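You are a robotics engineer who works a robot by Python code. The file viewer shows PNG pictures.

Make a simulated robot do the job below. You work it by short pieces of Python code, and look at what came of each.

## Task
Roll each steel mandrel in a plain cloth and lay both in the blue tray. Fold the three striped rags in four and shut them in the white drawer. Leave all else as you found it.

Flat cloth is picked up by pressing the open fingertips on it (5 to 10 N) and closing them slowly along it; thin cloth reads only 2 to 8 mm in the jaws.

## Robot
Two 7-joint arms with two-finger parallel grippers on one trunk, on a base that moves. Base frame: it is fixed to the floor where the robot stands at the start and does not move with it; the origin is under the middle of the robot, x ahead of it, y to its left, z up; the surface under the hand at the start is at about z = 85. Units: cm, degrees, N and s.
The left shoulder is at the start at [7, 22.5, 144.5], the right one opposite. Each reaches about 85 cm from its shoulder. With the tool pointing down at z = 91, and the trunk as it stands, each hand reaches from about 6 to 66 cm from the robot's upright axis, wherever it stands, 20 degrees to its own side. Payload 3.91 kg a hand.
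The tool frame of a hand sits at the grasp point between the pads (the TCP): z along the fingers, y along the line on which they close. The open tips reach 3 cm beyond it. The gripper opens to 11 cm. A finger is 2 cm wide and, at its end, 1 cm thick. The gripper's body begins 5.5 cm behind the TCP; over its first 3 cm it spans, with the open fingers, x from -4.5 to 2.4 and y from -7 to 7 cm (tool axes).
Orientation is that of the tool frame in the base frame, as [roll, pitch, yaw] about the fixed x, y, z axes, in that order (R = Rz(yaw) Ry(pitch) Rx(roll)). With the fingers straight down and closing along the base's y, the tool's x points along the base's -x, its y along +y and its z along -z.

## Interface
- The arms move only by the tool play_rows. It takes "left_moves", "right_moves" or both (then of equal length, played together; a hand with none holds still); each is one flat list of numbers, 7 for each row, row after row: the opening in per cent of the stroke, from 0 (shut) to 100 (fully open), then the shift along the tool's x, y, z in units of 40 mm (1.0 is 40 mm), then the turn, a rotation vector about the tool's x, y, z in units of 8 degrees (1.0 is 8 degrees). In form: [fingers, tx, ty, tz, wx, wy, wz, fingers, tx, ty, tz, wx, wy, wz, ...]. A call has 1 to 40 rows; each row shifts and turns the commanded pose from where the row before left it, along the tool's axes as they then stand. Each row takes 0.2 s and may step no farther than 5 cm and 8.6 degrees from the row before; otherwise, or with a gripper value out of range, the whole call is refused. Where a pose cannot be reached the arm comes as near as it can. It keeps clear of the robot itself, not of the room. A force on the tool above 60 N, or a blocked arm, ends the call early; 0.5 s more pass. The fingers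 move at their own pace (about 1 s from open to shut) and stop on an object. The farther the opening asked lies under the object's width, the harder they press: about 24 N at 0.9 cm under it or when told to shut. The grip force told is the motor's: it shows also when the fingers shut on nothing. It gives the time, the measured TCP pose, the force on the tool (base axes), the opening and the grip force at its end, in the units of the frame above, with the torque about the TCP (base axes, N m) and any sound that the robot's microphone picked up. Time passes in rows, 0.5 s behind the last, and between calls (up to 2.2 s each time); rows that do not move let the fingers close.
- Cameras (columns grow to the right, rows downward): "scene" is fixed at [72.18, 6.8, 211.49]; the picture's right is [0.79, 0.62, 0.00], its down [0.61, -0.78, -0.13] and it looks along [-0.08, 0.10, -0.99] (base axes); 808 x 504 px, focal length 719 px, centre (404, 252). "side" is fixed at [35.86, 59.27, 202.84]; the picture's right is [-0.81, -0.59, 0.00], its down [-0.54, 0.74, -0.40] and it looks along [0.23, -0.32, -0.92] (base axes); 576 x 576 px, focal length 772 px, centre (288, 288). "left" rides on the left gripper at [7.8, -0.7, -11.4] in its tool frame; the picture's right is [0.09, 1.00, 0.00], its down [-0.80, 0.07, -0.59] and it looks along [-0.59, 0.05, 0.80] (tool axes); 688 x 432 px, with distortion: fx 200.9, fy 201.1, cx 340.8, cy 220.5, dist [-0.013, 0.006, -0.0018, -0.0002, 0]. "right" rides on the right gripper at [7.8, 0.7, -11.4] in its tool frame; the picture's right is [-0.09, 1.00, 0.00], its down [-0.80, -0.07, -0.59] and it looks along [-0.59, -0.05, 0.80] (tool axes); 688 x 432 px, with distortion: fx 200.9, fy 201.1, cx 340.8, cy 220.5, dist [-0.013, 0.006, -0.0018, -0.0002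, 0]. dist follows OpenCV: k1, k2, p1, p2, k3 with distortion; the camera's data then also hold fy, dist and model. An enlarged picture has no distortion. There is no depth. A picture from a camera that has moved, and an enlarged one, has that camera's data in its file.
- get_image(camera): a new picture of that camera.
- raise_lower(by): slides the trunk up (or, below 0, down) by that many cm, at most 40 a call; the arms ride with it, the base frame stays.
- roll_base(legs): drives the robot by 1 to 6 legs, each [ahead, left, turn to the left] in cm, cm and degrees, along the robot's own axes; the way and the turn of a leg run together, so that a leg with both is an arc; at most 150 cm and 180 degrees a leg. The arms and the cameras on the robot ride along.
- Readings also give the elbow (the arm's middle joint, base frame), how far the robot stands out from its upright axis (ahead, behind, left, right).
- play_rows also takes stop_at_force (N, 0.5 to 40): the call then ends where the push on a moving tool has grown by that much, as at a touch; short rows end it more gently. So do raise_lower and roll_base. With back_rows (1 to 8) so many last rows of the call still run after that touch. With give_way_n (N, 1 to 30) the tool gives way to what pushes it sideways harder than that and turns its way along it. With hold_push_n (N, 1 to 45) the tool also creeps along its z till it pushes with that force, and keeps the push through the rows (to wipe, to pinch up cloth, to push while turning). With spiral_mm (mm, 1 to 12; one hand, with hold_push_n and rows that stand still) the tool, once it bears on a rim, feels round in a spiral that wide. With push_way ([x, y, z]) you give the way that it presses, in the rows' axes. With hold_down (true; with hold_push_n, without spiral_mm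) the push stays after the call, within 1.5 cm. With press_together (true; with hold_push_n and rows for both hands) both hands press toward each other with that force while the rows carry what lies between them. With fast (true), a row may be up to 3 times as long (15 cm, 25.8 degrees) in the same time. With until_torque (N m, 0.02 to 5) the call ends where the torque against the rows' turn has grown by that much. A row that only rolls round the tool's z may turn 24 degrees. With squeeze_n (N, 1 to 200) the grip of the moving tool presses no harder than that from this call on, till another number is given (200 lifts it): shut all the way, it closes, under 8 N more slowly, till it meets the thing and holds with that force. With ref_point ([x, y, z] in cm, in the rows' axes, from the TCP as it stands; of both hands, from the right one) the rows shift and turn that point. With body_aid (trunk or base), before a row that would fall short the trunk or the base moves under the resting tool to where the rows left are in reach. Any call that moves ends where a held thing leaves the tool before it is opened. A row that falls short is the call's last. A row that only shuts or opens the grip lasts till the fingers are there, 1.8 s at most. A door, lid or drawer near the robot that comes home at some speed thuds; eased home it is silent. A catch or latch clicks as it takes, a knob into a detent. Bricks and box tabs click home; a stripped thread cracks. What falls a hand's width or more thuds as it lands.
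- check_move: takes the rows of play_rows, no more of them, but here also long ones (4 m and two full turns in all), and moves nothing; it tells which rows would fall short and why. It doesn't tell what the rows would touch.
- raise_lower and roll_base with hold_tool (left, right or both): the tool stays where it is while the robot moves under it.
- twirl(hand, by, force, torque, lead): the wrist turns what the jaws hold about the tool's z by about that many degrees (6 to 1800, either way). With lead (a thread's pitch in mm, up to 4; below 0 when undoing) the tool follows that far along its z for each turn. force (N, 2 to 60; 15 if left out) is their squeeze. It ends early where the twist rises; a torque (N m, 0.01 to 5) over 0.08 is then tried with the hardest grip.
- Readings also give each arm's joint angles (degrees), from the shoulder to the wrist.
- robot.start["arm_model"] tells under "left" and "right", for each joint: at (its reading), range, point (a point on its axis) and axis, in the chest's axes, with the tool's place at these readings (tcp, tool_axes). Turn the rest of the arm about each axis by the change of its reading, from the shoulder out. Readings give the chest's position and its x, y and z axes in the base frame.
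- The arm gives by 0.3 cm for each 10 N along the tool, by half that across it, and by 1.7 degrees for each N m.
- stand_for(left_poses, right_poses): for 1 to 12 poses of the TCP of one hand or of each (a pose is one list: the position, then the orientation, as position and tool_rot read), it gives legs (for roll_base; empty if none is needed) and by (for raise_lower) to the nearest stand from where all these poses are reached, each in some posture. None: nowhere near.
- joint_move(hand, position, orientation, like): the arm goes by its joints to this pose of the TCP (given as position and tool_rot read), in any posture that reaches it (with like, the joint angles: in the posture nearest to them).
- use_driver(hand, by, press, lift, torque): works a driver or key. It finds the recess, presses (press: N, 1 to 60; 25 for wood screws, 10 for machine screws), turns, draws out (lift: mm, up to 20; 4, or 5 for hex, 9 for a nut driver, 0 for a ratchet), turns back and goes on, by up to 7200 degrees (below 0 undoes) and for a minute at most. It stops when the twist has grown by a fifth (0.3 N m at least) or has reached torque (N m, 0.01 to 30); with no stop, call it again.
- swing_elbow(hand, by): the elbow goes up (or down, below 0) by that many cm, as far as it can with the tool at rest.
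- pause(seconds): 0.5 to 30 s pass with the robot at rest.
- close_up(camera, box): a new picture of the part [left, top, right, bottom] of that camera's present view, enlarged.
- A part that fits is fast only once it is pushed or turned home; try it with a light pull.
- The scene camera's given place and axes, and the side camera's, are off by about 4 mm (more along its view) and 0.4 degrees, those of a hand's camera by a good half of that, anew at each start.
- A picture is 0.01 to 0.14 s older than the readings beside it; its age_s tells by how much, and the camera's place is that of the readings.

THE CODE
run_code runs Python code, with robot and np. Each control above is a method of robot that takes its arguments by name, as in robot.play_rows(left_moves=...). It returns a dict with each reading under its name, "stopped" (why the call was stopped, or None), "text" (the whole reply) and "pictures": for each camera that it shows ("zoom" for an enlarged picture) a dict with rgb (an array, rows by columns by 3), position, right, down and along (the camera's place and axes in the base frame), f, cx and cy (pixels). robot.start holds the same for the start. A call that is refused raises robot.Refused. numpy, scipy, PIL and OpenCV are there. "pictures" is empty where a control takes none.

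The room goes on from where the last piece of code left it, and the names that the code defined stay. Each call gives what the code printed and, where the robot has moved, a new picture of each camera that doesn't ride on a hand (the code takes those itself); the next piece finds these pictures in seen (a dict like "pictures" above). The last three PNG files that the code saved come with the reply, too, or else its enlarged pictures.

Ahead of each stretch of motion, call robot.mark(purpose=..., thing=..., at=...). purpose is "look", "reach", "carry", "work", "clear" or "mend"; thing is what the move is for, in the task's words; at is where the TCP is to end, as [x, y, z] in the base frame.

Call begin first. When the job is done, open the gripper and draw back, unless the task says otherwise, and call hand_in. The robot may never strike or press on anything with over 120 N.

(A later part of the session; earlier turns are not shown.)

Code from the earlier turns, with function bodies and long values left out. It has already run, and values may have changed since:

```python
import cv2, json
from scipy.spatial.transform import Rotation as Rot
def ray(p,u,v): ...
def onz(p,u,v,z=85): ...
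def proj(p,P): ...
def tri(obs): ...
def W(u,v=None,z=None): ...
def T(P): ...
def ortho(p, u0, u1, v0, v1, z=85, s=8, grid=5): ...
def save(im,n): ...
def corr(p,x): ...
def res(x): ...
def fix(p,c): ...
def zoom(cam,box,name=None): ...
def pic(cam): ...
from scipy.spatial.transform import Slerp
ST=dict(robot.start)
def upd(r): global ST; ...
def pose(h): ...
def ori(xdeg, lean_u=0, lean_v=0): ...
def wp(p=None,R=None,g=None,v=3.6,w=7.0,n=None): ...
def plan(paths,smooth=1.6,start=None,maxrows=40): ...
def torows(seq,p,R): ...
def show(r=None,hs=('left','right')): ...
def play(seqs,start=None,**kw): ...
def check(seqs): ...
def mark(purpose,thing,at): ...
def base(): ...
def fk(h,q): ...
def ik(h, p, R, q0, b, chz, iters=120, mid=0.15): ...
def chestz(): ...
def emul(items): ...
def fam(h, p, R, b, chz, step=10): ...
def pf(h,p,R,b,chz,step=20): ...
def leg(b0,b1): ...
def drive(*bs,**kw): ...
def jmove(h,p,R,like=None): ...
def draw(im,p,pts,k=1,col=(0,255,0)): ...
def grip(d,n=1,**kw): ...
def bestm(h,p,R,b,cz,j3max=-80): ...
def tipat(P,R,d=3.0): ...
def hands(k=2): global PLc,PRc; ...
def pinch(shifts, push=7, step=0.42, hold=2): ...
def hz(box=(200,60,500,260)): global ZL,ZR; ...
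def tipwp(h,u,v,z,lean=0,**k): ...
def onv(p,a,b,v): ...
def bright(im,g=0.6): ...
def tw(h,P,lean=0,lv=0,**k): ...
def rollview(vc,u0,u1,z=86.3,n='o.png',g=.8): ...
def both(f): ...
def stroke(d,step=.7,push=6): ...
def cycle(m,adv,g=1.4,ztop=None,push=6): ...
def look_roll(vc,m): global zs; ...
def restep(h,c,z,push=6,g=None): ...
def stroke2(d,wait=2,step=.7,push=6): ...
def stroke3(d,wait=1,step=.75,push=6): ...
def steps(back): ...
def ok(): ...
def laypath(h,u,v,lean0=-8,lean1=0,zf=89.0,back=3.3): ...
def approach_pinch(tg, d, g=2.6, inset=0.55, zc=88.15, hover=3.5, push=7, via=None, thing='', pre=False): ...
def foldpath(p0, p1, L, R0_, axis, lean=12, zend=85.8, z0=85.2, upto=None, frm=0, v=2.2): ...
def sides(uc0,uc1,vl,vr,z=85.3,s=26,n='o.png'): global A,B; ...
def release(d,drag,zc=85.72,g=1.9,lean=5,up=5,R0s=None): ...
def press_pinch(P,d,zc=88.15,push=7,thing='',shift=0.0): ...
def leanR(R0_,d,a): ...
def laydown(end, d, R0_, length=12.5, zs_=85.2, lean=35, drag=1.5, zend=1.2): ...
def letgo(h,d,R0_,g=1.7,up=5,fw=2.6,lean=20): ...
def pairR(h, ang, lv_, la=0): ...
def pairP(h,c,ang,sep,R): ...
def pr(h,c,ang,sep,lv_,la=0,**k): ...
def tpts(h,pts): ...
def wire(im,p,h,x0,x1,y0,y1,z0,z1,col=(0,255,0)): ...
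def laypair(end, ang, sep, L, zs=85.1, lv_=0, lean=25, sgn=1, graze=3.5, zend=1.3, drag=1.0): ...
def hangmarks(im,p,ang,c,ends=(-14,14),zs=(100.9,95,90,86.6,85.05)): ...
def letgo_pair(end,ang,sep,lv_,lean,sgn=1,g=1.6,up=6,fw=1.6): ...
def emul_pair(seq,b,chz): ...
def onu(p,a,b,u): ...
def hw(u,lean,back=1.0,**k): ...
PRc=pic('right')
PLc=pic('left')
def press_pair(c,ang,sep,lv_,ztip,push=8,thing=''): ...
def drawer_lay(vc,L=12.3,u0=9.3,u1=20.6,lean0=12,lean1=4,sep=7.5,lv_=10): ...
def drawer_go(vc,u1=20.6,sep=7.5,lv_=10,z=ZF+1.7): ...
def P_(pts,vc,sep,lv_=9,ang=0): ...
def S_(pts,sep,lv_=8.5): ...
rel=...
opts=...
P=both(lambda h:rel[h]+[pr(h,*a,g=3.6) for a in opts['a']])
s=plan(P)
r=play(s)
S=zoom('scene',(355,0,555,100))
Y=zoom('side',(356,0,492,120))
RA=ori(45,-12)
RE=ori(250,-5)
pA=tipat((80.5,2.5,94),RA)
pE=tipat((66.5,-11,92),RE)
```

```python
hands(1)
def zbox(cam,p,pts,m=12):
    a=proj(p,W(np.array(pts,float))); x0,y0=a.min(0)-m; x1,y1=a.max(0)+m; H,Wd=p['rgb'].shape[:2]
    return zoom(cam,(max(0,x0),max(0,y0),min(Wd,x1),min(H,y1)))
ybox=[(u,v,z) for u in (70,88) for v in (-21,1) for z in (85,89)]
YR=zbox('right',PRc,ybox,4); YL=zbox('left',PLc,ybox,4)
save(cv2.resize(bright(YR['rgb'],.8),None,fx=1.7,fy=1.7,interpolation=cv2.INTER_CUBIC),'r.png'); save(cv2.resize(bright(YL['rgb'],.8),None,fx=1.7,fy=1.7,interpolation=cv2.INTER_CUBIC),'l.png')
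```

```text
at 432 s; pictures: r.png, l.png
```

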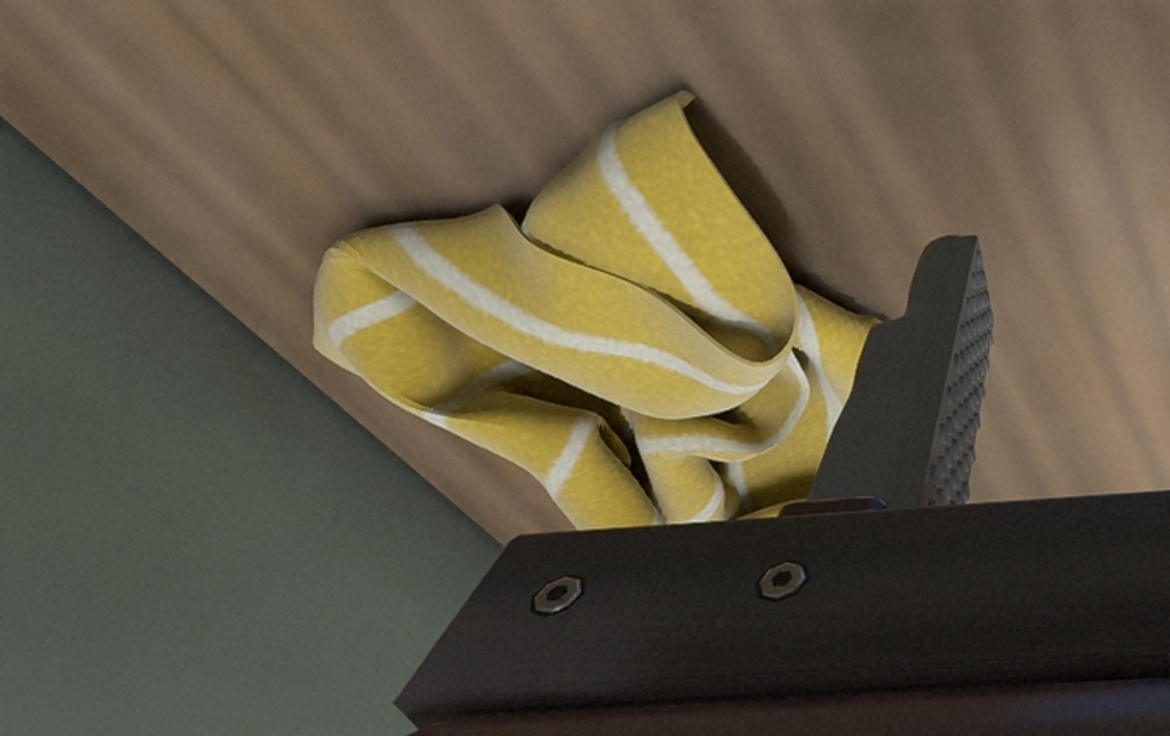

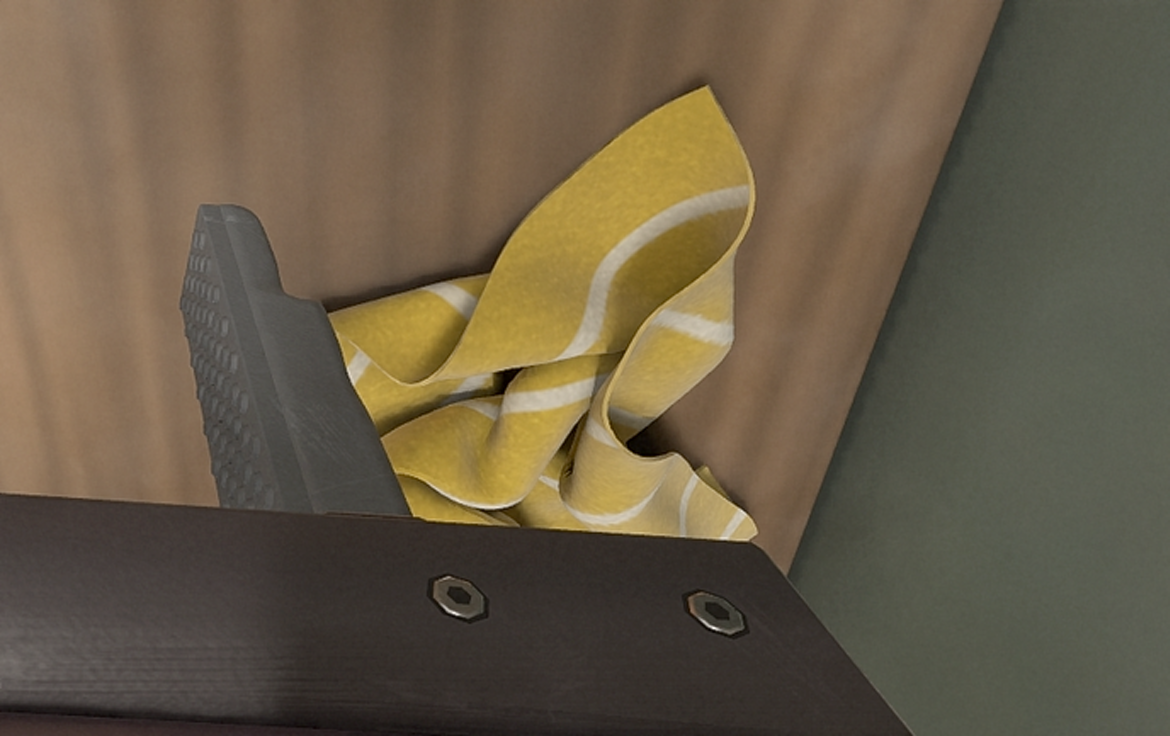

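```python
for n,a,b in (('A',(32,596),(708,87)),('stripe1 at edge',(97,487),(750,192)),('stripe2 at edge',(252,469),(660,312)),('stripe3 at edge',(390,433),(598,425)),('stripe2 foot',(236,382),(730,332)),('loop tip',(466,615),(410,384))):
    X,e=tri([(Y,a[0]/1.8,a[1]/1.8),(YL,b[0]/1.7,b[1]/1.7)]); print(n,T(X).round(2),np.round(e,2))
# trace the edge and the first stripe by matching curves
def curve_match(pa,ptsA,ka,pb,ptsB,kb):
    B=np.array(ptsB,float)/kb; t=np.linspace(0,len(B)-1,200); Bd=np.stack([np.interp(t,np.arange(len(B)),B[:,i]) for i in range(2)],1); out=[]
    for a in ptsA:
        res_=[tri([(pa,a[0]/ka,a[1]/ka),(pb,*b)]) for b in Bd]; c=[(r_[1][0],T(r_[0])) for r_ in res_ if 84.8<r_[0][2]<91]
        if c: e,X=min(c,key=lambda x:x[0]); out.append((X.round(2),round(e,2)))
    return out
for o in curve_match(YL,[(725,118),(742,150),(753,185),(750,215),(735,248),(700,280),(660,312)],1.7,Y,[(32,596),(55,545),(80,500),(110,472),(150,460),(200,463),(260,470),(320,456)],1.8): print(o)
print('stripe')
for o in curve_match(YL,[(740,193),(700,202),(660,222),(620,255),(598,295),(580,345)],1.7,Y,[(100,492),(140,518),(190,537),(240,541),(290,516),(325,502),(355,510)],1.8): print(o)
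```

```text
A [86.68 -1.94 80.79] [0.19 0.19]
stripe1 at edge [83.22 -0.61 89.22] [0.29 0.29]
stripe2 at edge [79.58 -1.57 92.51] [0.01 0.01]
stripe3 at edge [78.8  -5.15 92.07] [0.09 0.09]
stripe2 foot [83.13 -4.53 90.03] [0.11 0.11]
loop tip [74.85 -4.66 89.83] [0.11 0.11]
(array([85.21, -1.33, 84.8 ]), 0.19)
(array([85.67, -2.15, 84.82]), 0.1)
(array([84.48, -1.88, 87.4 ]), 0.01)
(array([82.64, -0.93, 90.21]), 0.0)
(array([80.91, -2.27, 90.96]), 0.48)
(array([80.53, -2.96, 90.75]), 0.14)
stripe
(array([81.81,  0.45, 90.94]), 0.24)
(array([81.  ,  0.36, 90.98]), 0.21)
(array([79.55, -0.84, 90.94]), 0.86)
(array([79.23, -0.88, 90.96]), 0.11)
(array([80.89, -4.64, 87.37]), 0.04)
(array([78.65, -3.36, 91.  ]), 0.07)
at 432 s; pictures: none, as the robot has not moved
```

```python
RA=ori(92,-12); pA=tipat((82.5,-0.5,93),RA)
s=plan({'left':[wp(pA,RA,g=3.2,v=3)]}); t=check(s)['text']; print(t)
if t.startswith('every'):
    mark('reach','yellow striped rag',(84,-2,88.5)); r=play(s); show(r,['left'])
    YL2=zoom('left',(230,110,460,255)); save(cv2.resize(bright(YL2['rgb'],.8),None,fx=1.7,fy=1.7,interpolation=cv2.INTER_CUBIC),'l.png')
```

```text
every row is in reach
left p [81.85 -0.5  95.95] x [-0.03  1.   -0.01] z [ 0.21 -0.   -0.98] F [-1.1  0.7  0.6] w 3.33 gf 0.1 q [86, 18, -109, 77, -66, -11, 77] el [ 69.  25. 132.]
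   left joints allow a turn about the tool's z of [270.0, -110.0]
at 434 s; pictures: scene, side, l.png
```

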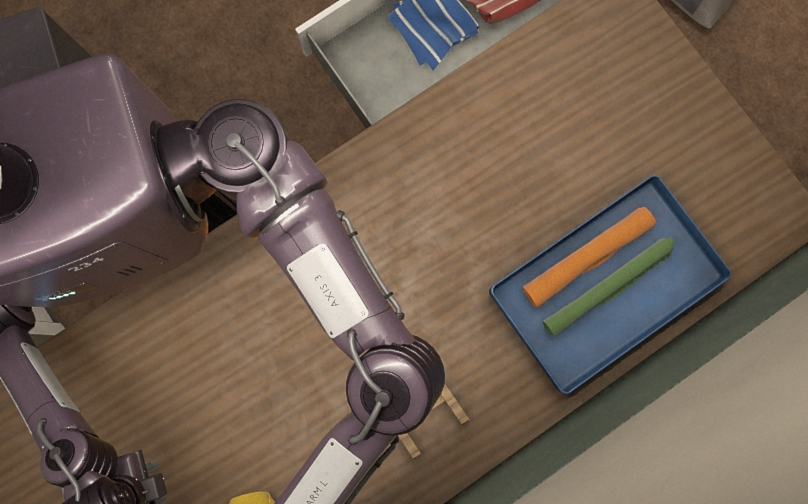

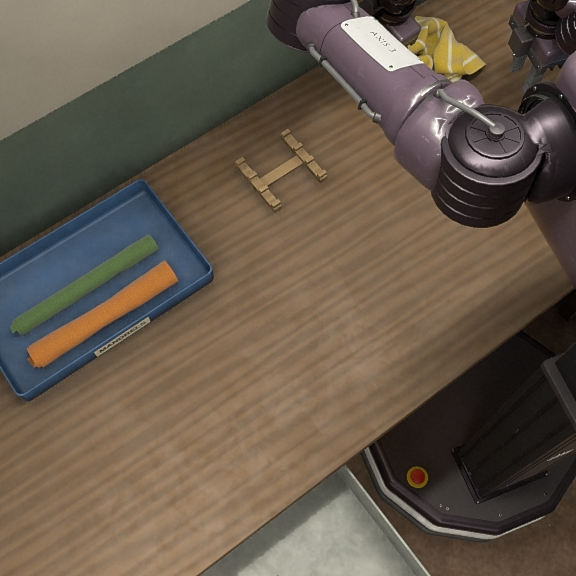

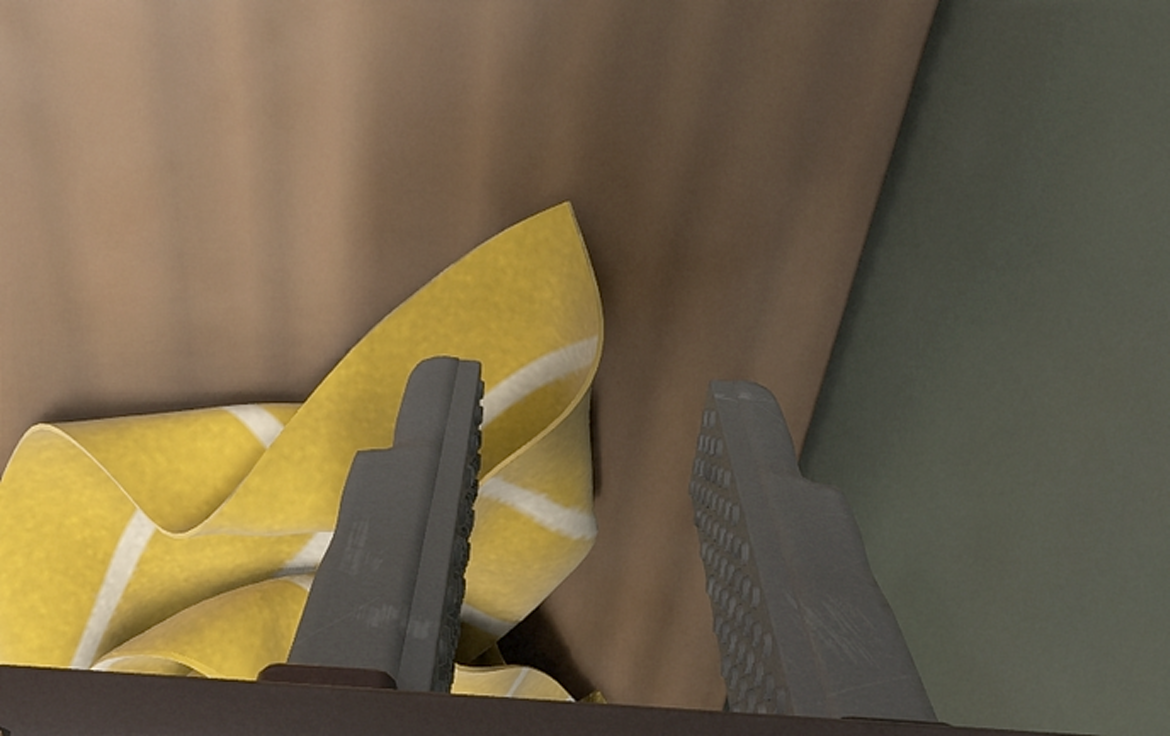

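```python
for n,a,b,c in (('A',(32,596),(708,87),(569,202)),('stripe1 at edge',(97,487),(750,192),(600,347)),('stripe2 at edge',(252,469),(660,312),(487,481)),('stripe2 foot',(236,382),(730,332),(590,528)),('loop tip',(466,615),(410,384),(183,532))):
    X,e=tri([(Y,a[0]/1.8,a[1]/1.8),(YL,b[0]/1.7,b[1]/1.7),(YL2,c[0]/1.7,c[1]/1.7)]); print(n,T(X).round(2),np.round(e,2))
print('edge')
for o in curve_match(YL,[(725,118),(742,150),(753,185),(750,215),(735,248),(700,280),(660,312)],1.7,YL2,[(569,202),(587,250),(600,300),(602,345),(590,385),(560,420),(520,455),(487,481)],1.7): print(o)
print('stripe')
for o in curve_match(YL,[(740,193),(700,202),(660,222),(620,255)],1.7,YL2,[(598,350),(560,362),(520,383),(485,412),(440,460)],1.7): print(o)
```

```text
A [83.82  0.51 85.5 ] [0.33 0.25 0.14]
stripe1 at edge [84.26 -1.72 87.58] [0.39 0.21 0.18]
stripe2 at edge [81.69 -4.1  89.06] [0.32 0.16 0.17]
stripe2 foot [84.31 -5.88 88.32] [0.26 0.14 0.18]
loop tip [75.51 -5.79 88.38] [0.26 0.23 0.14]
edge
(array([83.99, -0.28, 86.44]), 0.0)
(array([84.18, -0.95, 87.1 ]), 0.01)
(array([84.13, -1.56, 87.9 ]), 0.0)
(array([83.92, -2.17, 88.37]), 0.01)
(array([83.3 , -2.65, 89.03]), 0.0)
(array([82.59, -3.47, 89.05]), 0.0)
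(array([81.8 , -4.37, 88.94]), 0.02)
stripe
(array([84.24, -2.11, 87.33]), 0.0)
(array([83.96, -2.88, 86.21]), 0.0)
(array([83.18, -3.56, 85.85]), 0.0)
(array([82.23, -4.49, 85.81]), 0.0)
at 434 s; pictures: none, as the robot has not moved
```

```python
RA=ori(90,-13,42); zA=RA.as_matrix()[:,2]; TA=np.array([84.15,-2.05,86.15]); print(RA.as_matrix().round(2))
s=plan({'left':[wp(tipat(TA-zA*5,RA),RA,g=2.7,v=2.4,w=7.5),wp(tipat(TA,RA),RA,v=1.0)]}); t=check(s)['text']; print(t,len(s['left']))
if t.startswith('every'):
    mark('reach','yellow striped rag',tipat(TA,RA)); r=play(s); show(r,['left'])
    YL3=zoom('left',(260,130,430,240)); save(bright(YL3['rgb'],.75),'l.png')
```

```text
[[ 0.15  0.97  0.17]
 [ 0.74 -0.   -0.67]
 [-0.65  0.22 -0.72]]
every row is in reach 13
left p [8.372e+01 1.000e-02 8.847e+01] x [ 0.14  0.75 -0.65] z [ 0.17 -0.67 -0.73] F [-0.7  2.2  5.2] w 2.73 gf 0.1 q [67, 38, -108, 76, -15, 8, 48] el [ 65.  36. 125.]
   left joints allow a turn about the tool's z of [240.0, -210.0]
at 437 s; pictures: scene, side, l.png
```

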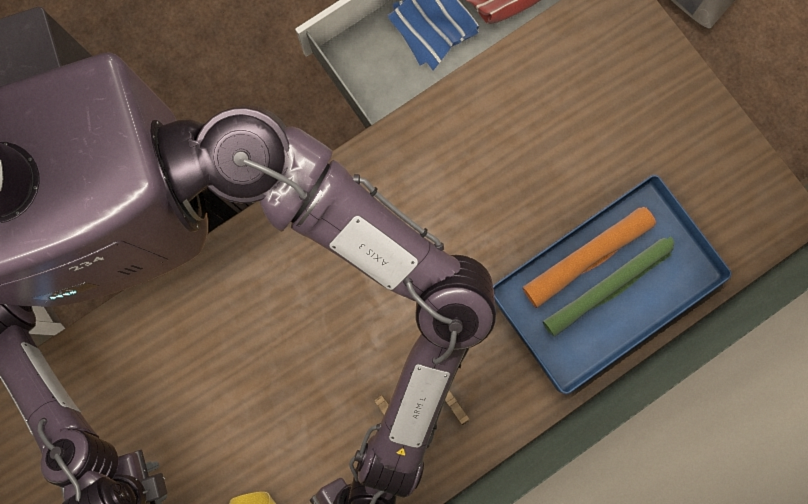

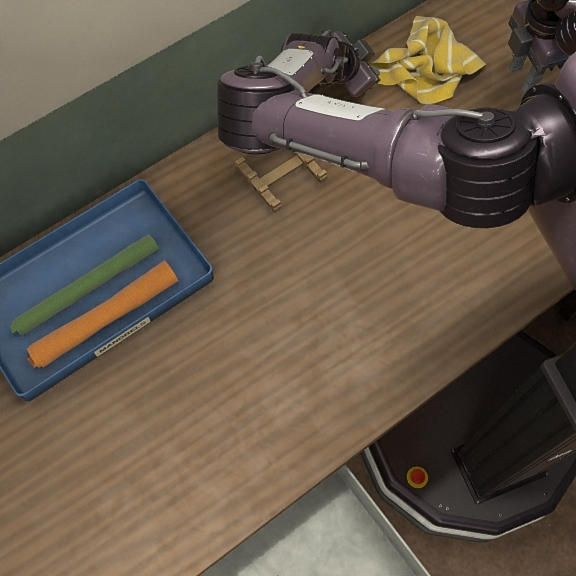

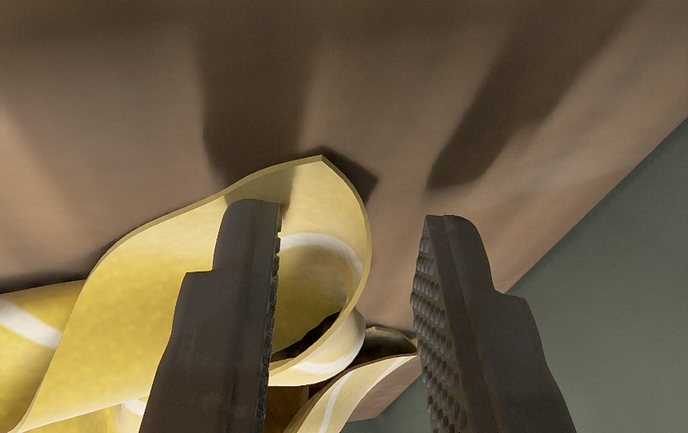

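```python
p,R=pose('left')
r=play(plan({'left':[wp(p+[0,0,.1],R,g=0,n=5),wp(n=2)]},smooth=.01)); show(r,['left'])
YL3=zoom('left',(260,130,430,240)); a=bright(YL3['rgb'],.75)
if ST['left_gripper_width']>0.03 or True:
    mark('carry','yellow striped rag',(56,3,118))
    s=plan({'left':[wp(p+[-.5,.5,3],R,v=1.2),wp(p+[-3,2,8],R,v=2)]}); r=play(s); show(r,['left'])
    YL4=zoom('left',(220,90,470,250)); save(np.hstack([a,cv2.resize(bright(YL4['rgb'],.75),a.shape[1::-1])]),'l.png')
```

```text
left p [8.363e+01 2.000e-02 8.836e+01] x [ 0.15  0.75 -0.65] z [ 0.17 -0.67 -0.73] F [-0.3  0.4  2.2] w 0.2 gf 23.6 q [67, 38, -108, 77, -14, 7, 47] el [ 65.  36. 125.]
   left_mean force [-0.14, 0.46, 2.15]
   right_mean force [0.97, -1.69, 0.02]
   left joints allow a turn about the tool's z of [240.0, -210.0]
left p [80.81  2.01 96.51] x [ 0.14  0.75 -0.65] z [ 0.17 -0.66 -0.73] F [-0.6 -0.1  1. ] w 0.2 gf 23.5 q [76, 51, -107, 96, -22, 2, 51] el [ 63.  42. 129.]
   left joints allow a turn about the tool's z of [240.0, -130.0]
at 443 s; pictures: scene, side, l.png
```

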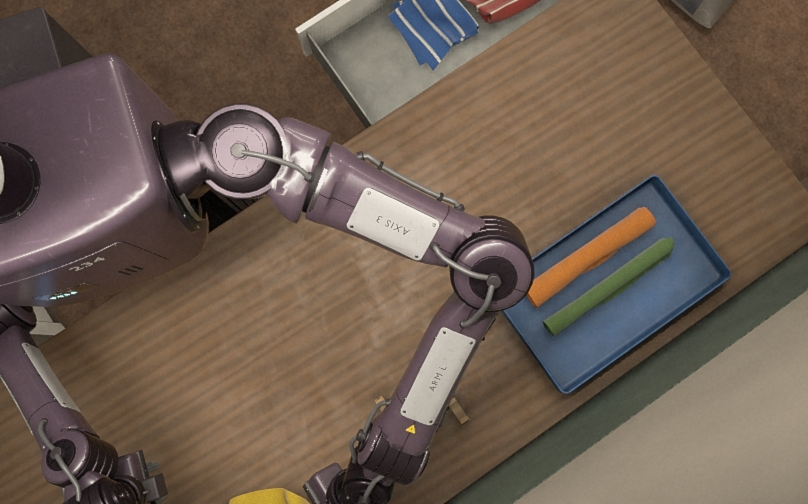

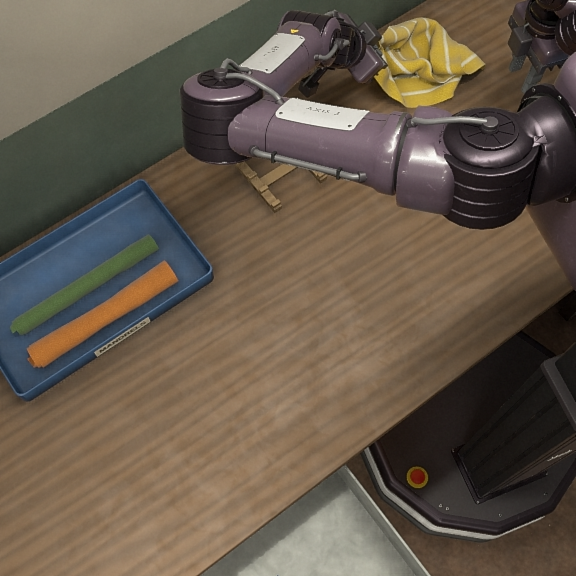

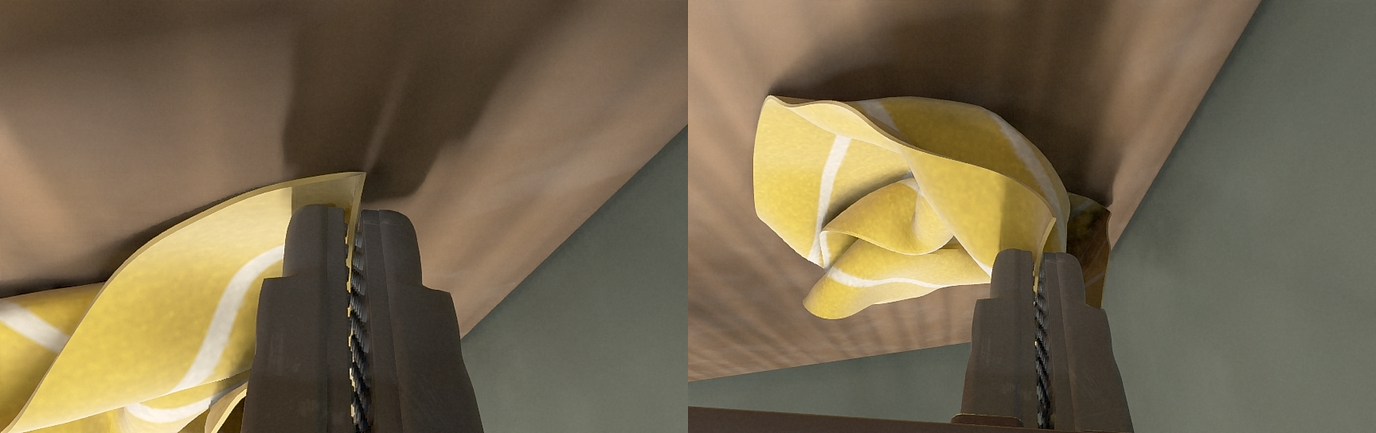

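```python
def hR(h,ang,lv_,la): return pairR(h,ang,lv_,la)
mark('carry','yellow striped rag',(58,8,127))
r=upd(robot.raise_lower(by=9.6)); print(chestz()); show(r)
for la in (-20,-35):
    R1=hR('left',-15,-5,la)
    s=plan({'left':[wp(tipat((70,3,113),hR('left',-8,22,-20)),hR('left',-8,22,-20),v=3),wp(tipat((60,6,124),R1),R1,v=3)]}); t=check(s)['text']; print(la,t[:200])
    if t.startswith('every'): break
if t.startswith('every'):
    r=play(s); show(r); hands(2)
```

```text
144.35
left p [ 80.8    2.03 106.08] x [ 0.14  0.75 -0.65] z [ 0.17 -0.66 -0.73] F [0.9 1.9 1.8] w 0.2 gf 24.2 q [76, 51, -108, 96, -21, 2, 52] el [ 64.  42. 139.]
right p [ 61.09 -15.21 108.54] x [-0.3  -0.95  0.  ] z [-0.01 -0.   -1.  ] F [ 0.1 -0.3 -1. ] w 3.71 gf 0.0 q [0, 5, -24, 117, 10, -115, -74] el [ 28. -20. 114.]
-20 every row is in reach
left p [ 58.97   6.11 126.78] x [0.23 0.97 0.08] z [ 0.35 -0.01 -0.94] F [0.2 0.2 0. ] w 0.2 gf 24.3 q [133, 22, -104, 144, -74, 11, 120] el [ 61.  29. 164.]
right p [ 61.1  -15.28 108.6 ] x [-0.3  -0.95  0.  ] z [-0.  0. -1.] F [ 1.1  0.2 -2.2] w 3.71 gf 0.1 q [0, 5, -24, 117, 10, -115, -74] el [ 28. -20. 114.]
   left joints allow a turn about the tool's z of [290.0, -50.0]
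at 449 s; pictures: scene, side, l.png, r.png
```

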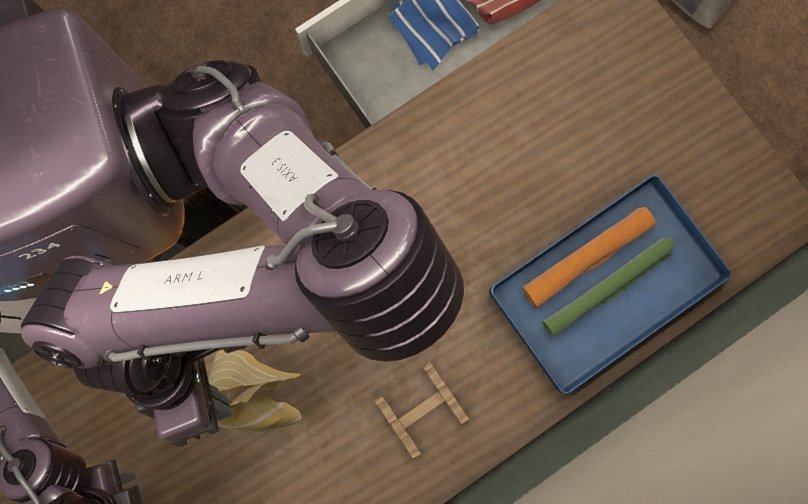

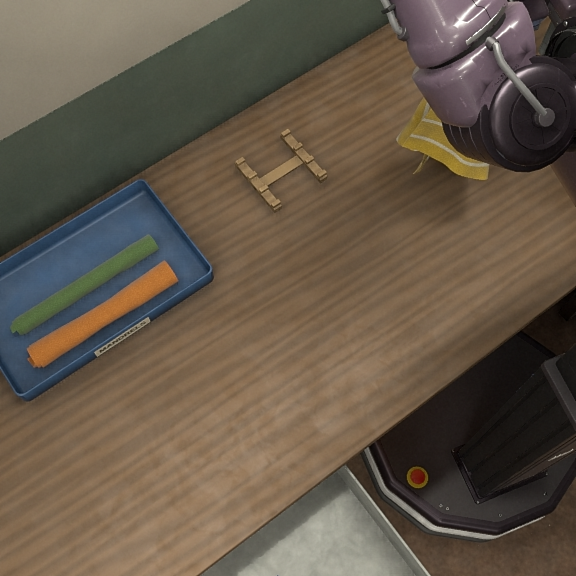

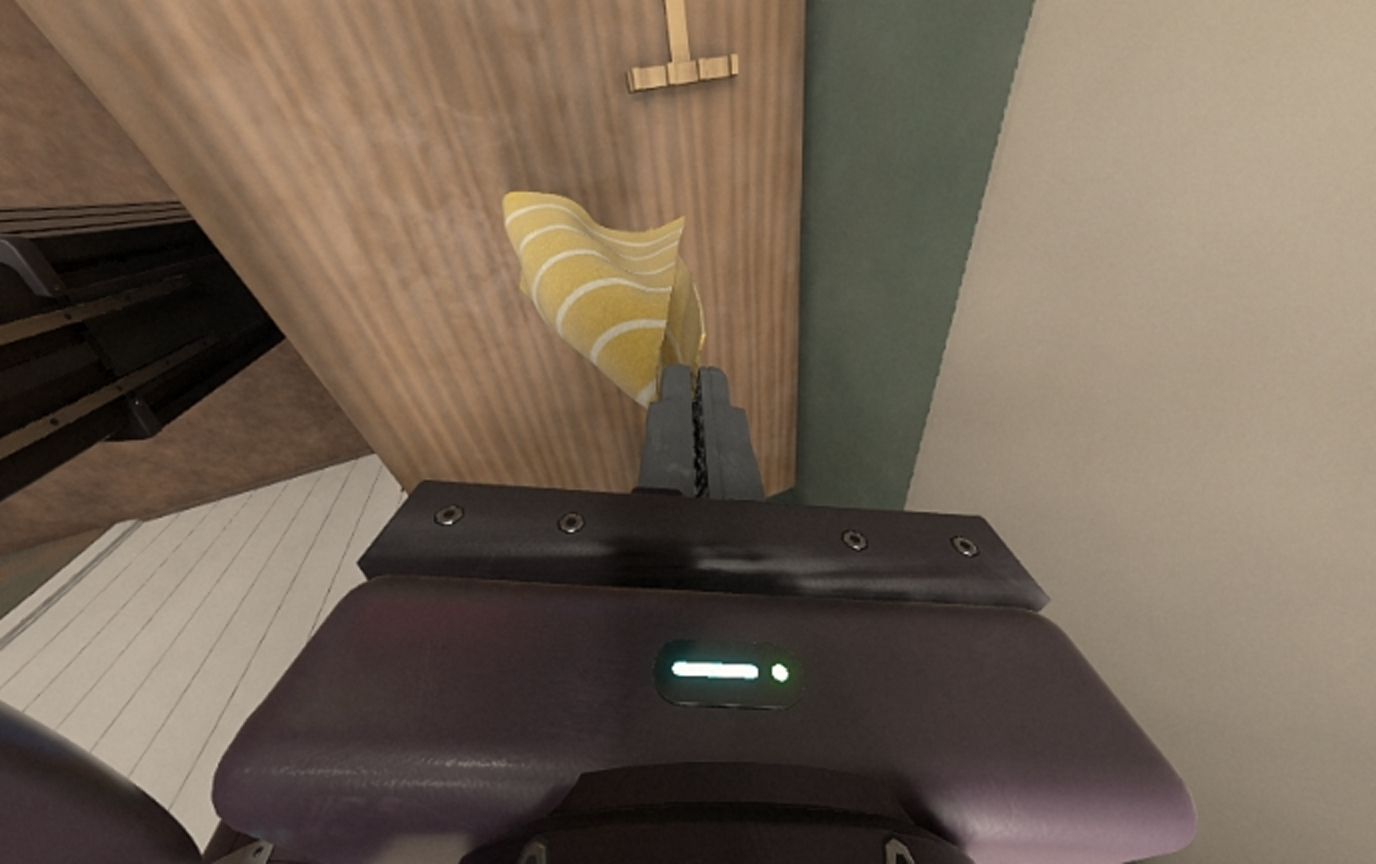

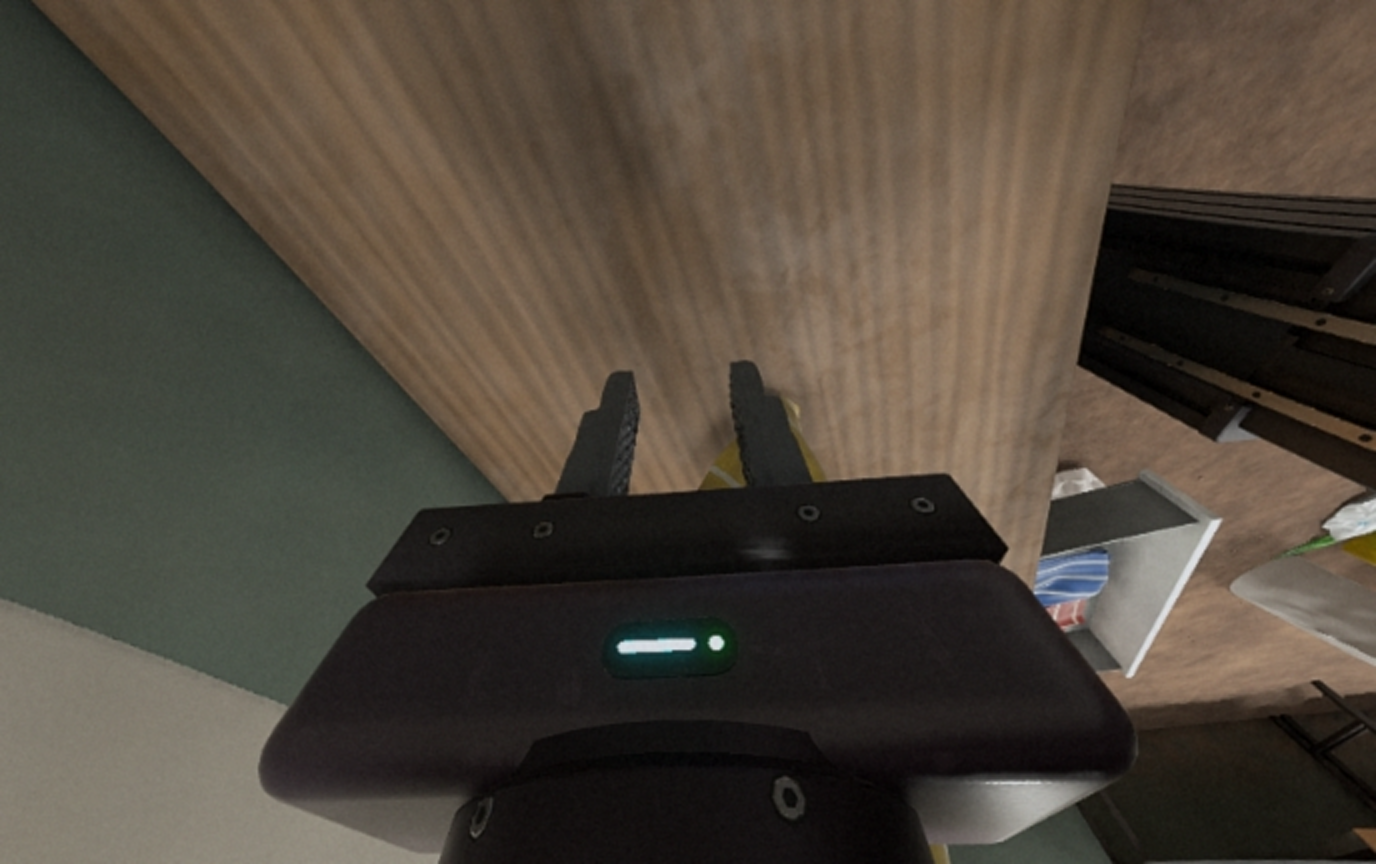

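```python
HL=zoom('left',(225,80,395,215)); HS=zoom('scene',(190,335,330,440)); HD=zoom('side',(390,85,500,195))
save(bright(HL['rgb'],.8),'l.png'); save(bright(HS['rgb'],.8),'z.png'); save(bright(HD['rgb'],.8),'z2.png')
```

```text
at 453 s; pictures: l.png, z.png, z2.png
```

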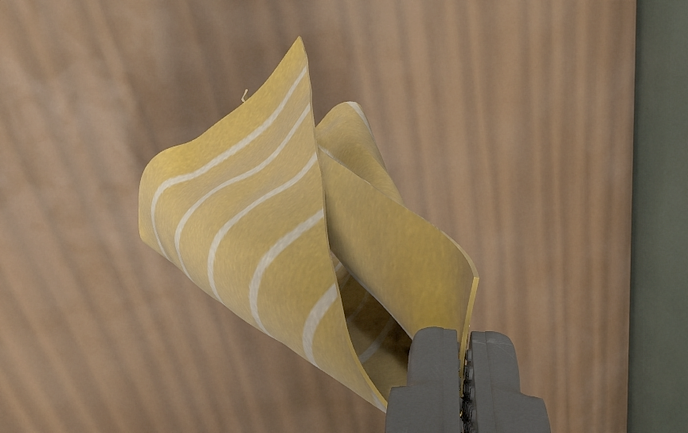

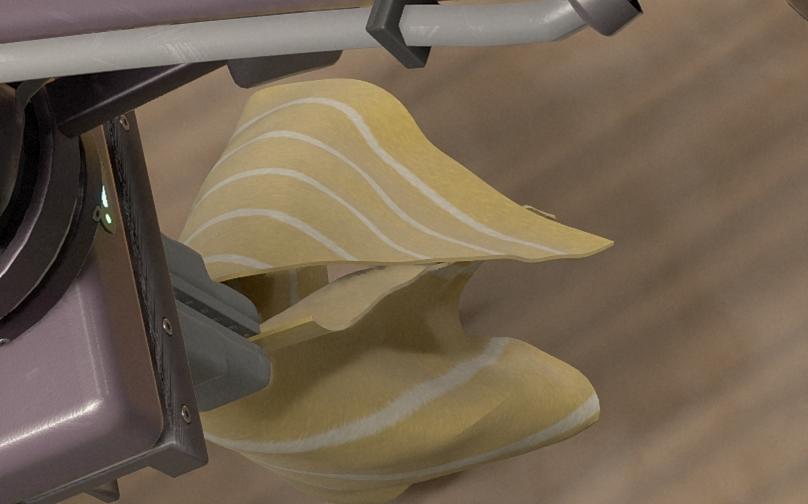

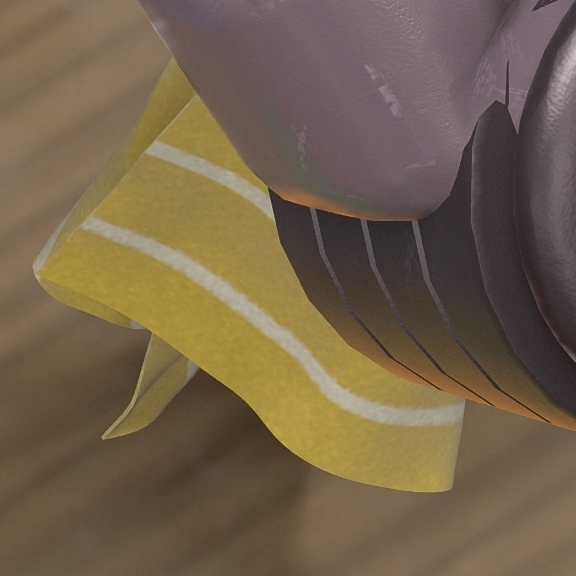

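```python
for n,o in (('D',[(HL,300,37),(HS,613,242),(HD,38,275)]),('B',[(HL,247,90),(HS,527,207),(HD,103,437)]),('stripe7 on AD',[(HL,307,68),(HS,568,255),(HD,88,222)]),('stripe6 on AD',[(HL,311,104),(HS,498,257),(HD,152,148)])):
    X,e=tri(o); print(n,T(X).round(2),np.round(e,2))
def cm(pa,ptsA,pb,ptsB):
    B=np.array(ptsB,float); t=np.linspace(0,len(B)-1,200); Bd=np.stack([np.interp(t,np.arange(len(B)),B[:,i]) for i in range(2)],1)
    for a in ptsA:
        e,X=min(((r_[1][0],T(r_[0])) for r_ in (tri([(pa,*a),(pb,*b)]) for b in Bd)),key=lambda x:x[0]); print('  ',X.round(2),round(e,2))
print('edge D-C'); cm(HL,[(280,65),(250,98),(210,128),(170,148),(146,170)],HS,[(613,242),(560,224),(510,200),(460,165),(425,135),(400,100),(360,80),(300,80)])
print('stripe 7'); cm(HL,[(290,92),(265,128),(220,160),(180,180)],HD,[(88,222),(150,245),(210,278),(280,335),(330,390),(380,415),(455,412)])
```

```text
D [ 62.04  12.48 101.58] [0.26 0.13 0.18]
B [59.46 10.11 93.86] [0.12 0.46 0.57]
stripe7 on AD [ 61.63  11.38 103.82] [0.26 0.19 0.12]
stripe6 on AD [ 60.74  10.35 107.61] [0.18 0.04 0.15]
edge D-C
   [ 58.3   12.55 118.33] 0.0
   [ 56.37  13.09 129.42] 0.0
   [ 55.95  12.49 126.11] 0.0
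   [53.98  7.   86.44] 0.0
   [ 53.15   8.54 102.73] 0.0
stripe 7
   [ 60.45  10.41 103.54] 0.0
   [ 59.01   9.08 102.47] 0.01
   [ 56.53   8.01 101.36] 0.0
   [ 54.34   7.36 100.24] 0.0
at 453 s; pictures: none, as the robot has not moved
```

```python
pL,RL=pose('left'); A0=pL+3*RL.as_matrix()[:,2]; D0=np.array([62.04,12.48,101.58])
e1=np.array([-.18,-.40,.90]); e1/=np.linalg.norm(e1); e2=np.array([-.72,-.6,-.36]); e2-=e1*(e1@e2); e2/=np.linalg.norm(e2)
def cornerR(e1,e2,dl):
    c,s_=np.cos(np.radians(dl)),np.sin(np.radians(dl)); z=c*e2-s_*e1; x=-(c*e1+s_*e2); return Rot.from_matrix(np.stack([x,np.cross(z,x),z],1))
b=base(); hd=np.radians(b[2]); FW=np.array([np.cos(hd),np.sin(hd),0]); LF=np.array([-np.sin(hd),np.cos(hd),0]); B3=np.array([b[0],b[1],0])
def rb(a,l,z): return B3+a*FW+l*LF+[0,0,z]
for th,lvl,lal,pos in ((85,20,-10,(48,5,121)),(85,35,-10,(50,0,121)),(100,35,-10,(52,0,121)),(110,35,-10,(52,-5,121)),(70,20,-10,(48,0,121))):
    R1=pairR('left',b[2]+th,lvl,lal); A1=rb(*pos); Rz=Rot.from_euler('z',th,degrees=True)
    sL=plan({'left':[wp(tipat(A1,R1),R1)]}); tl=check(sL)['text'][:110]
    D1=A1+Rz.apply(D0-A0); f1,f2=Rz.apply(e1),Rz.apply(e2); G=D1+2*f1+1.7*f2
    for dl in (0,20):
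        R2=cornerR(f1,f2,dl); z=R2.as_matrix()[:,2]
        s=plan({'left':[wp(tipat(A1,R1),R1),wp(n=1)],'right':[wp(tipat(G-6*z,R2),R2),wp(tipat(G,R2),R2)]})
        print(th,lvl,pos,dl,'| L:',tl,'| both:',check(s)['text'][:200])
```

```text
85 20 (48, 5, 121) 0 | L: every row is in reach | both: right hand would fall short: row 17, 18, 19 (row 17: joint 6 at its end (1 is at the shoulder); short by 0.5 cm and 3.0 degrees; another posture of the arm reaches the last pose; with body_aid the rob
85 20 (48, 5, 121) 20 | L: every row is in reach | both: right hand would fall short: row 6, 7, 8, 9, 10, 11, 12, 13, 14, 15, 16, 17, 18, 19 (row 6: the arm would meet the robot's body; short by 0.8 cm and 5.0 degrees; another posture of the arm reaches the
85 35 (50, 0, 121) 0 | L: left hand would fall short: row 12, 13 (row 12: joint 5, 7 at its end (1 is at the shoulder); short by 1.0 cm  | both: left hand would fall short: row 17, 18, 19 (row 17: joint 5, 7 at its end (1 is at the shoulder); short by 0.3 cm and 2.0 degrees; another posture of the arm reaches the last pose; with body_aid the r
85 35 (50, 0, 121) 20 | L: left hand would fall short: row 12, 13 (row 12: joint 5, 7 at its end (1 is at the shoulder); short by 1.0 cm  | both: left hand would fall short: row 18, 19 (row 18: joint 5, 7 at its end (1 is at the shoulder); short by 0.7 cm and 4.0 degrees; another posture of the arm reaches the last pose; with body_aid the robot
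100 35 (52, 0, 121) 0 | L: left hand would fall short: row 12, 13, 14, 15 (row 12: joint 5, 7 at its end (1 is at the shoulder); short by | both: left hand would fall short: row 13, 14, 15, 16, 17, 18 (row 13: joint 5, 7 at its end (1 is at the shoulder); short by 0.5 cm and 3.0 degrees; another posture of the arm reaches the last pose; with bo
100 35 (52, 0, 121) 20 | L: left hand would fall short: row 12, 13, 14, 15 (row 12: joint 5, 7 at its end (1 is at the shoulder); short by | both: left hand would fall short: row 13, 14, 15, 16, 17, 18 (row 13: joint 5, 7 at its end (1 is at the shoulder); short by 0.5 cm and 3.0 degrees; another posture of the arm reaches the last pose; with bo
110 35 (52, -5, 121) 0 | L: left hand would fall short: row 11, 12, 13, 14, 15, 16, 17 (row 11: joint 5, 7 at its end (1 is at the shoulde | both: left hand would fall short: row 11, 12, 13, 14, 15, 16, 17 (row 11: joint 5, 7 at its end (1 is at the shoulder); short by 0.6 cm and 4.0 degrees; no clear posture reaches the last pose from here; it 
110 35 (52, -5, 121) 20 | L: left hand would fall short: row 11, 12, 13, 14, 15, 16, 17 (row 11: joint 5, 7 at its end (1 is at the shoulde | both: left hand would fall short: row 11, 12, 13, 14, 15, 16, 17 (row 11: joint 5, 7 at its end (1 is at the shoulder); short by 1.0 cm and 5.0 degrees; no clear posture reaches the last pose from here; it 
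70 20 (48, 0, 121) 0 | L: every row is in reach | both: right hand would fall short: row 17, 18, 19, 20, 21 (row 17: joint 6 at its end (1 is at the shoulder); short by 0.9 cm and 6.0 degrees; no clear posture reaches the last pose from here; it does with 
70 20 (48, 0, 121) 20 | L: every row is in reach | both: right hand would fall short: row 6, 7, 8, 9, 10, 11, 12, 13, 14, 15, 16, 17, 18, 19, 20, 21 (row 6: the arm would meet the robot's body; short by 0.8 cm and 6.0 degrees; no clear posture reaches the l
at 453 s; pictures: scene, side
```

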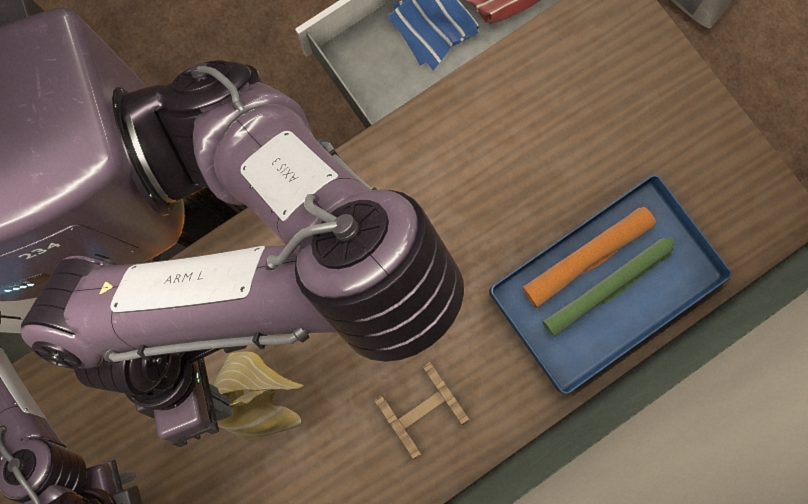

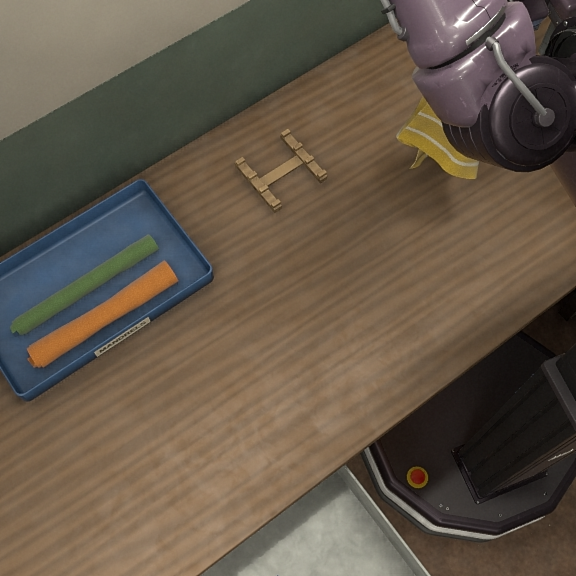

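```python
SEPY=23.3; ANGY=-28
def spread_path(A1,R1,G,R2,cf,ang=ANGY,sep=SEPY,lvf=8,laf=-25):
    # from the corner grasp to the level two-hand hold
    out={'left':[],'right':[]}; fin={h:pr(h,cf,ang,sep,lvf,laf) for h in out}
    tf={h:fin[h]['p']+3*fin[h]['R'].as_matrix()[:,2] for h in out}
    d0=G-A1; d1=tf['right']-tf['left']; az0=np.degrees(np.arctan2(d0[1],d0[0]))%360; az1=np.degrees(np.arctan2(d1[1],d1[0]))%360
    el0=np.degrees(np.arcsin(d0[2]/np.linalg.norm(d0))); r0=np.linalg.norm(d0)
    z2=R2.as_matrix()[:,2]; ph0=np.degrees(np.arctan2(-z2[1],-z2[0]))%360; dphi=az1-ph0
    Rf0=Rot.from_euler('z',-dphi,degrees=True)*fin['right']['R']; sl=Slerp([0,1],Rot.concatenate([R2,Rf0])); slL=Slerp([0,1],Rot.concatenate([R1,fin['left']['R']]))
    for t in (.2,.4,.6,.8,1):
        At=A1+(tf['left']-A1)*t; az=np.radians(az0+(az1-az0)*min(1,t*1.3)); el=np.radians(el0*(1-t)); rr=r0+(sep-r0)*t-1.5*np.sin(np.pi*t)
        Dt=At+rr*np.array([np.cos(el)*np.cos(az),np.cos(el)*np.sin(az),np.sin(el)])
        Rr=Rot.from_euler('z',dphi*min(1,t*1.1),degrees=True)*sl(t); Rl=slL(t)
        out['left'].append(wp(tipat(At,Rl),Rl,v=2.6,w=6.5)); out['right'].append(wp(tipat(Dt,Rr),Rr,v=2.6,w=6.5))
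    return out
for th,lvl,lal,pos,dl in ((85,20,-10,(48,-3,121),0),(85,20,-10,(46,-10,121),0),(80,15,-10,(46,-10,121),0),(85,20,-10,(50,0,121),-8),(90,15,-10,(50,5,121),0),(85,20,-10,(52,5,121),0),(85,20,-10,(48,5,118),0)):
    R1=pairR('left',b[2]+th,lvl,lal); A1=rb(*pos); Rz=Rot.from_euler('z',th,degrees=True)
    D1=A1+Rz.apply(D0-A0); f1,f2=Rz.apply(e1),Rz.apply(e2); G=D1+2*f1+1.7*f2
    R2=cornerR(f1,f2,dl); z=R2.as_matrix()[:,2]; SP=spread_path(A1,R1,G,R2,rb(36,-4,115))
    s=plan({'left':[wp(tipat(A1,R1),R1),wp(n=1)]+SP['left'],'right':[wp(tipat(G-6*z,R2),R2),wp(tipat(G,R2),R2)]+SP['right']})
    print(th,lvl,pos,dl,len(s['left']),check(s)['text'][:330].replace('\n',' || '))
```

```text
85 20 (48, -3, 121) 0 40 left hand would fall short: row 19 (row 19: joint 5, 7 at its end (1 is at the shoulder); short by 0.9 cm and 4.0 degrees; another posture of the arm reaches the last pose; with body_aid the robot looks for a place from which the rows are in reach) || right hand would fall short: row 17, 18, 19 (row 17: joint 6 at its end (1 is at 
85 20 (46, -10, 121) 0 40 left hand would fall short: row 18, 19 (row 18: joint 5, 7 at its end (1 is at the shoulder); short by 1.2 cm and 5.0 degrees; another posture of the arm reaches the last pose; with body_aid the robot looks for a place from which the rows are in reach) || right hand would fall short: row 17, 18, 19 (row 17: joint 6 at its end (1 is
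80 15 (46, -10, 121) 0 41 right hand would fall short: row 9, 10, 11, 12, 18, 19, 20, 21 (row 9: joint 6 at its end (1 is at the shoulder); short by 0.4 cm and 6.0 degrees; the last pose is in reach with the trunk moved by -25.0 cm; with body_aid the robot looks for a place from which the rows are in reach)
85 20 (50, 0, 121) -8 40 right hand would fall short: row 17, 18, 19 (row 17: joint 6 at its end (1 is at the shoulder); short by 0.4 cm and 3.0 degrees; the last pose is in reach with the trunk moved by -25.0 cm; with body_aid the robot looks for a place from which the rows are in reach)
90 15 (50, 5, 121) 0 39 right hand would fall short: row 18, 37, 38, 39 (row 18: joint 6 at its end (1 is at the shoulder); short by 0.5 cm and 3.0 degrees; the last pose is in reach with the trunk moved by -25.0 cm; with body_aid the robot looks for a place from which the rows are in reach)
85 20 (52, 5, 121) 0 40 right hand would fall short: row 20, 37, 38, 39, 40 (row 20: the arm would meet the robot's body; short by 0.8 cm and 1.0 degrees; the last pose is in reach with the trunk moved by -25.0 cm; with body_aid the robot looks for a place from which the rows are in reach)
85 20 (48, 5, 118) 0 40 right hand would fall short: row 19, 39, 40 (row 19: joint 6 at its end (1 is at the shoulder); short by 0.6 cm and 4.0 degrees; the last pose is in reach with the trunk moved by -25.0 cm; with body_aid the robot looks for a place from which the rows are in reach)
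at 453 s; pictures: scene, side
```

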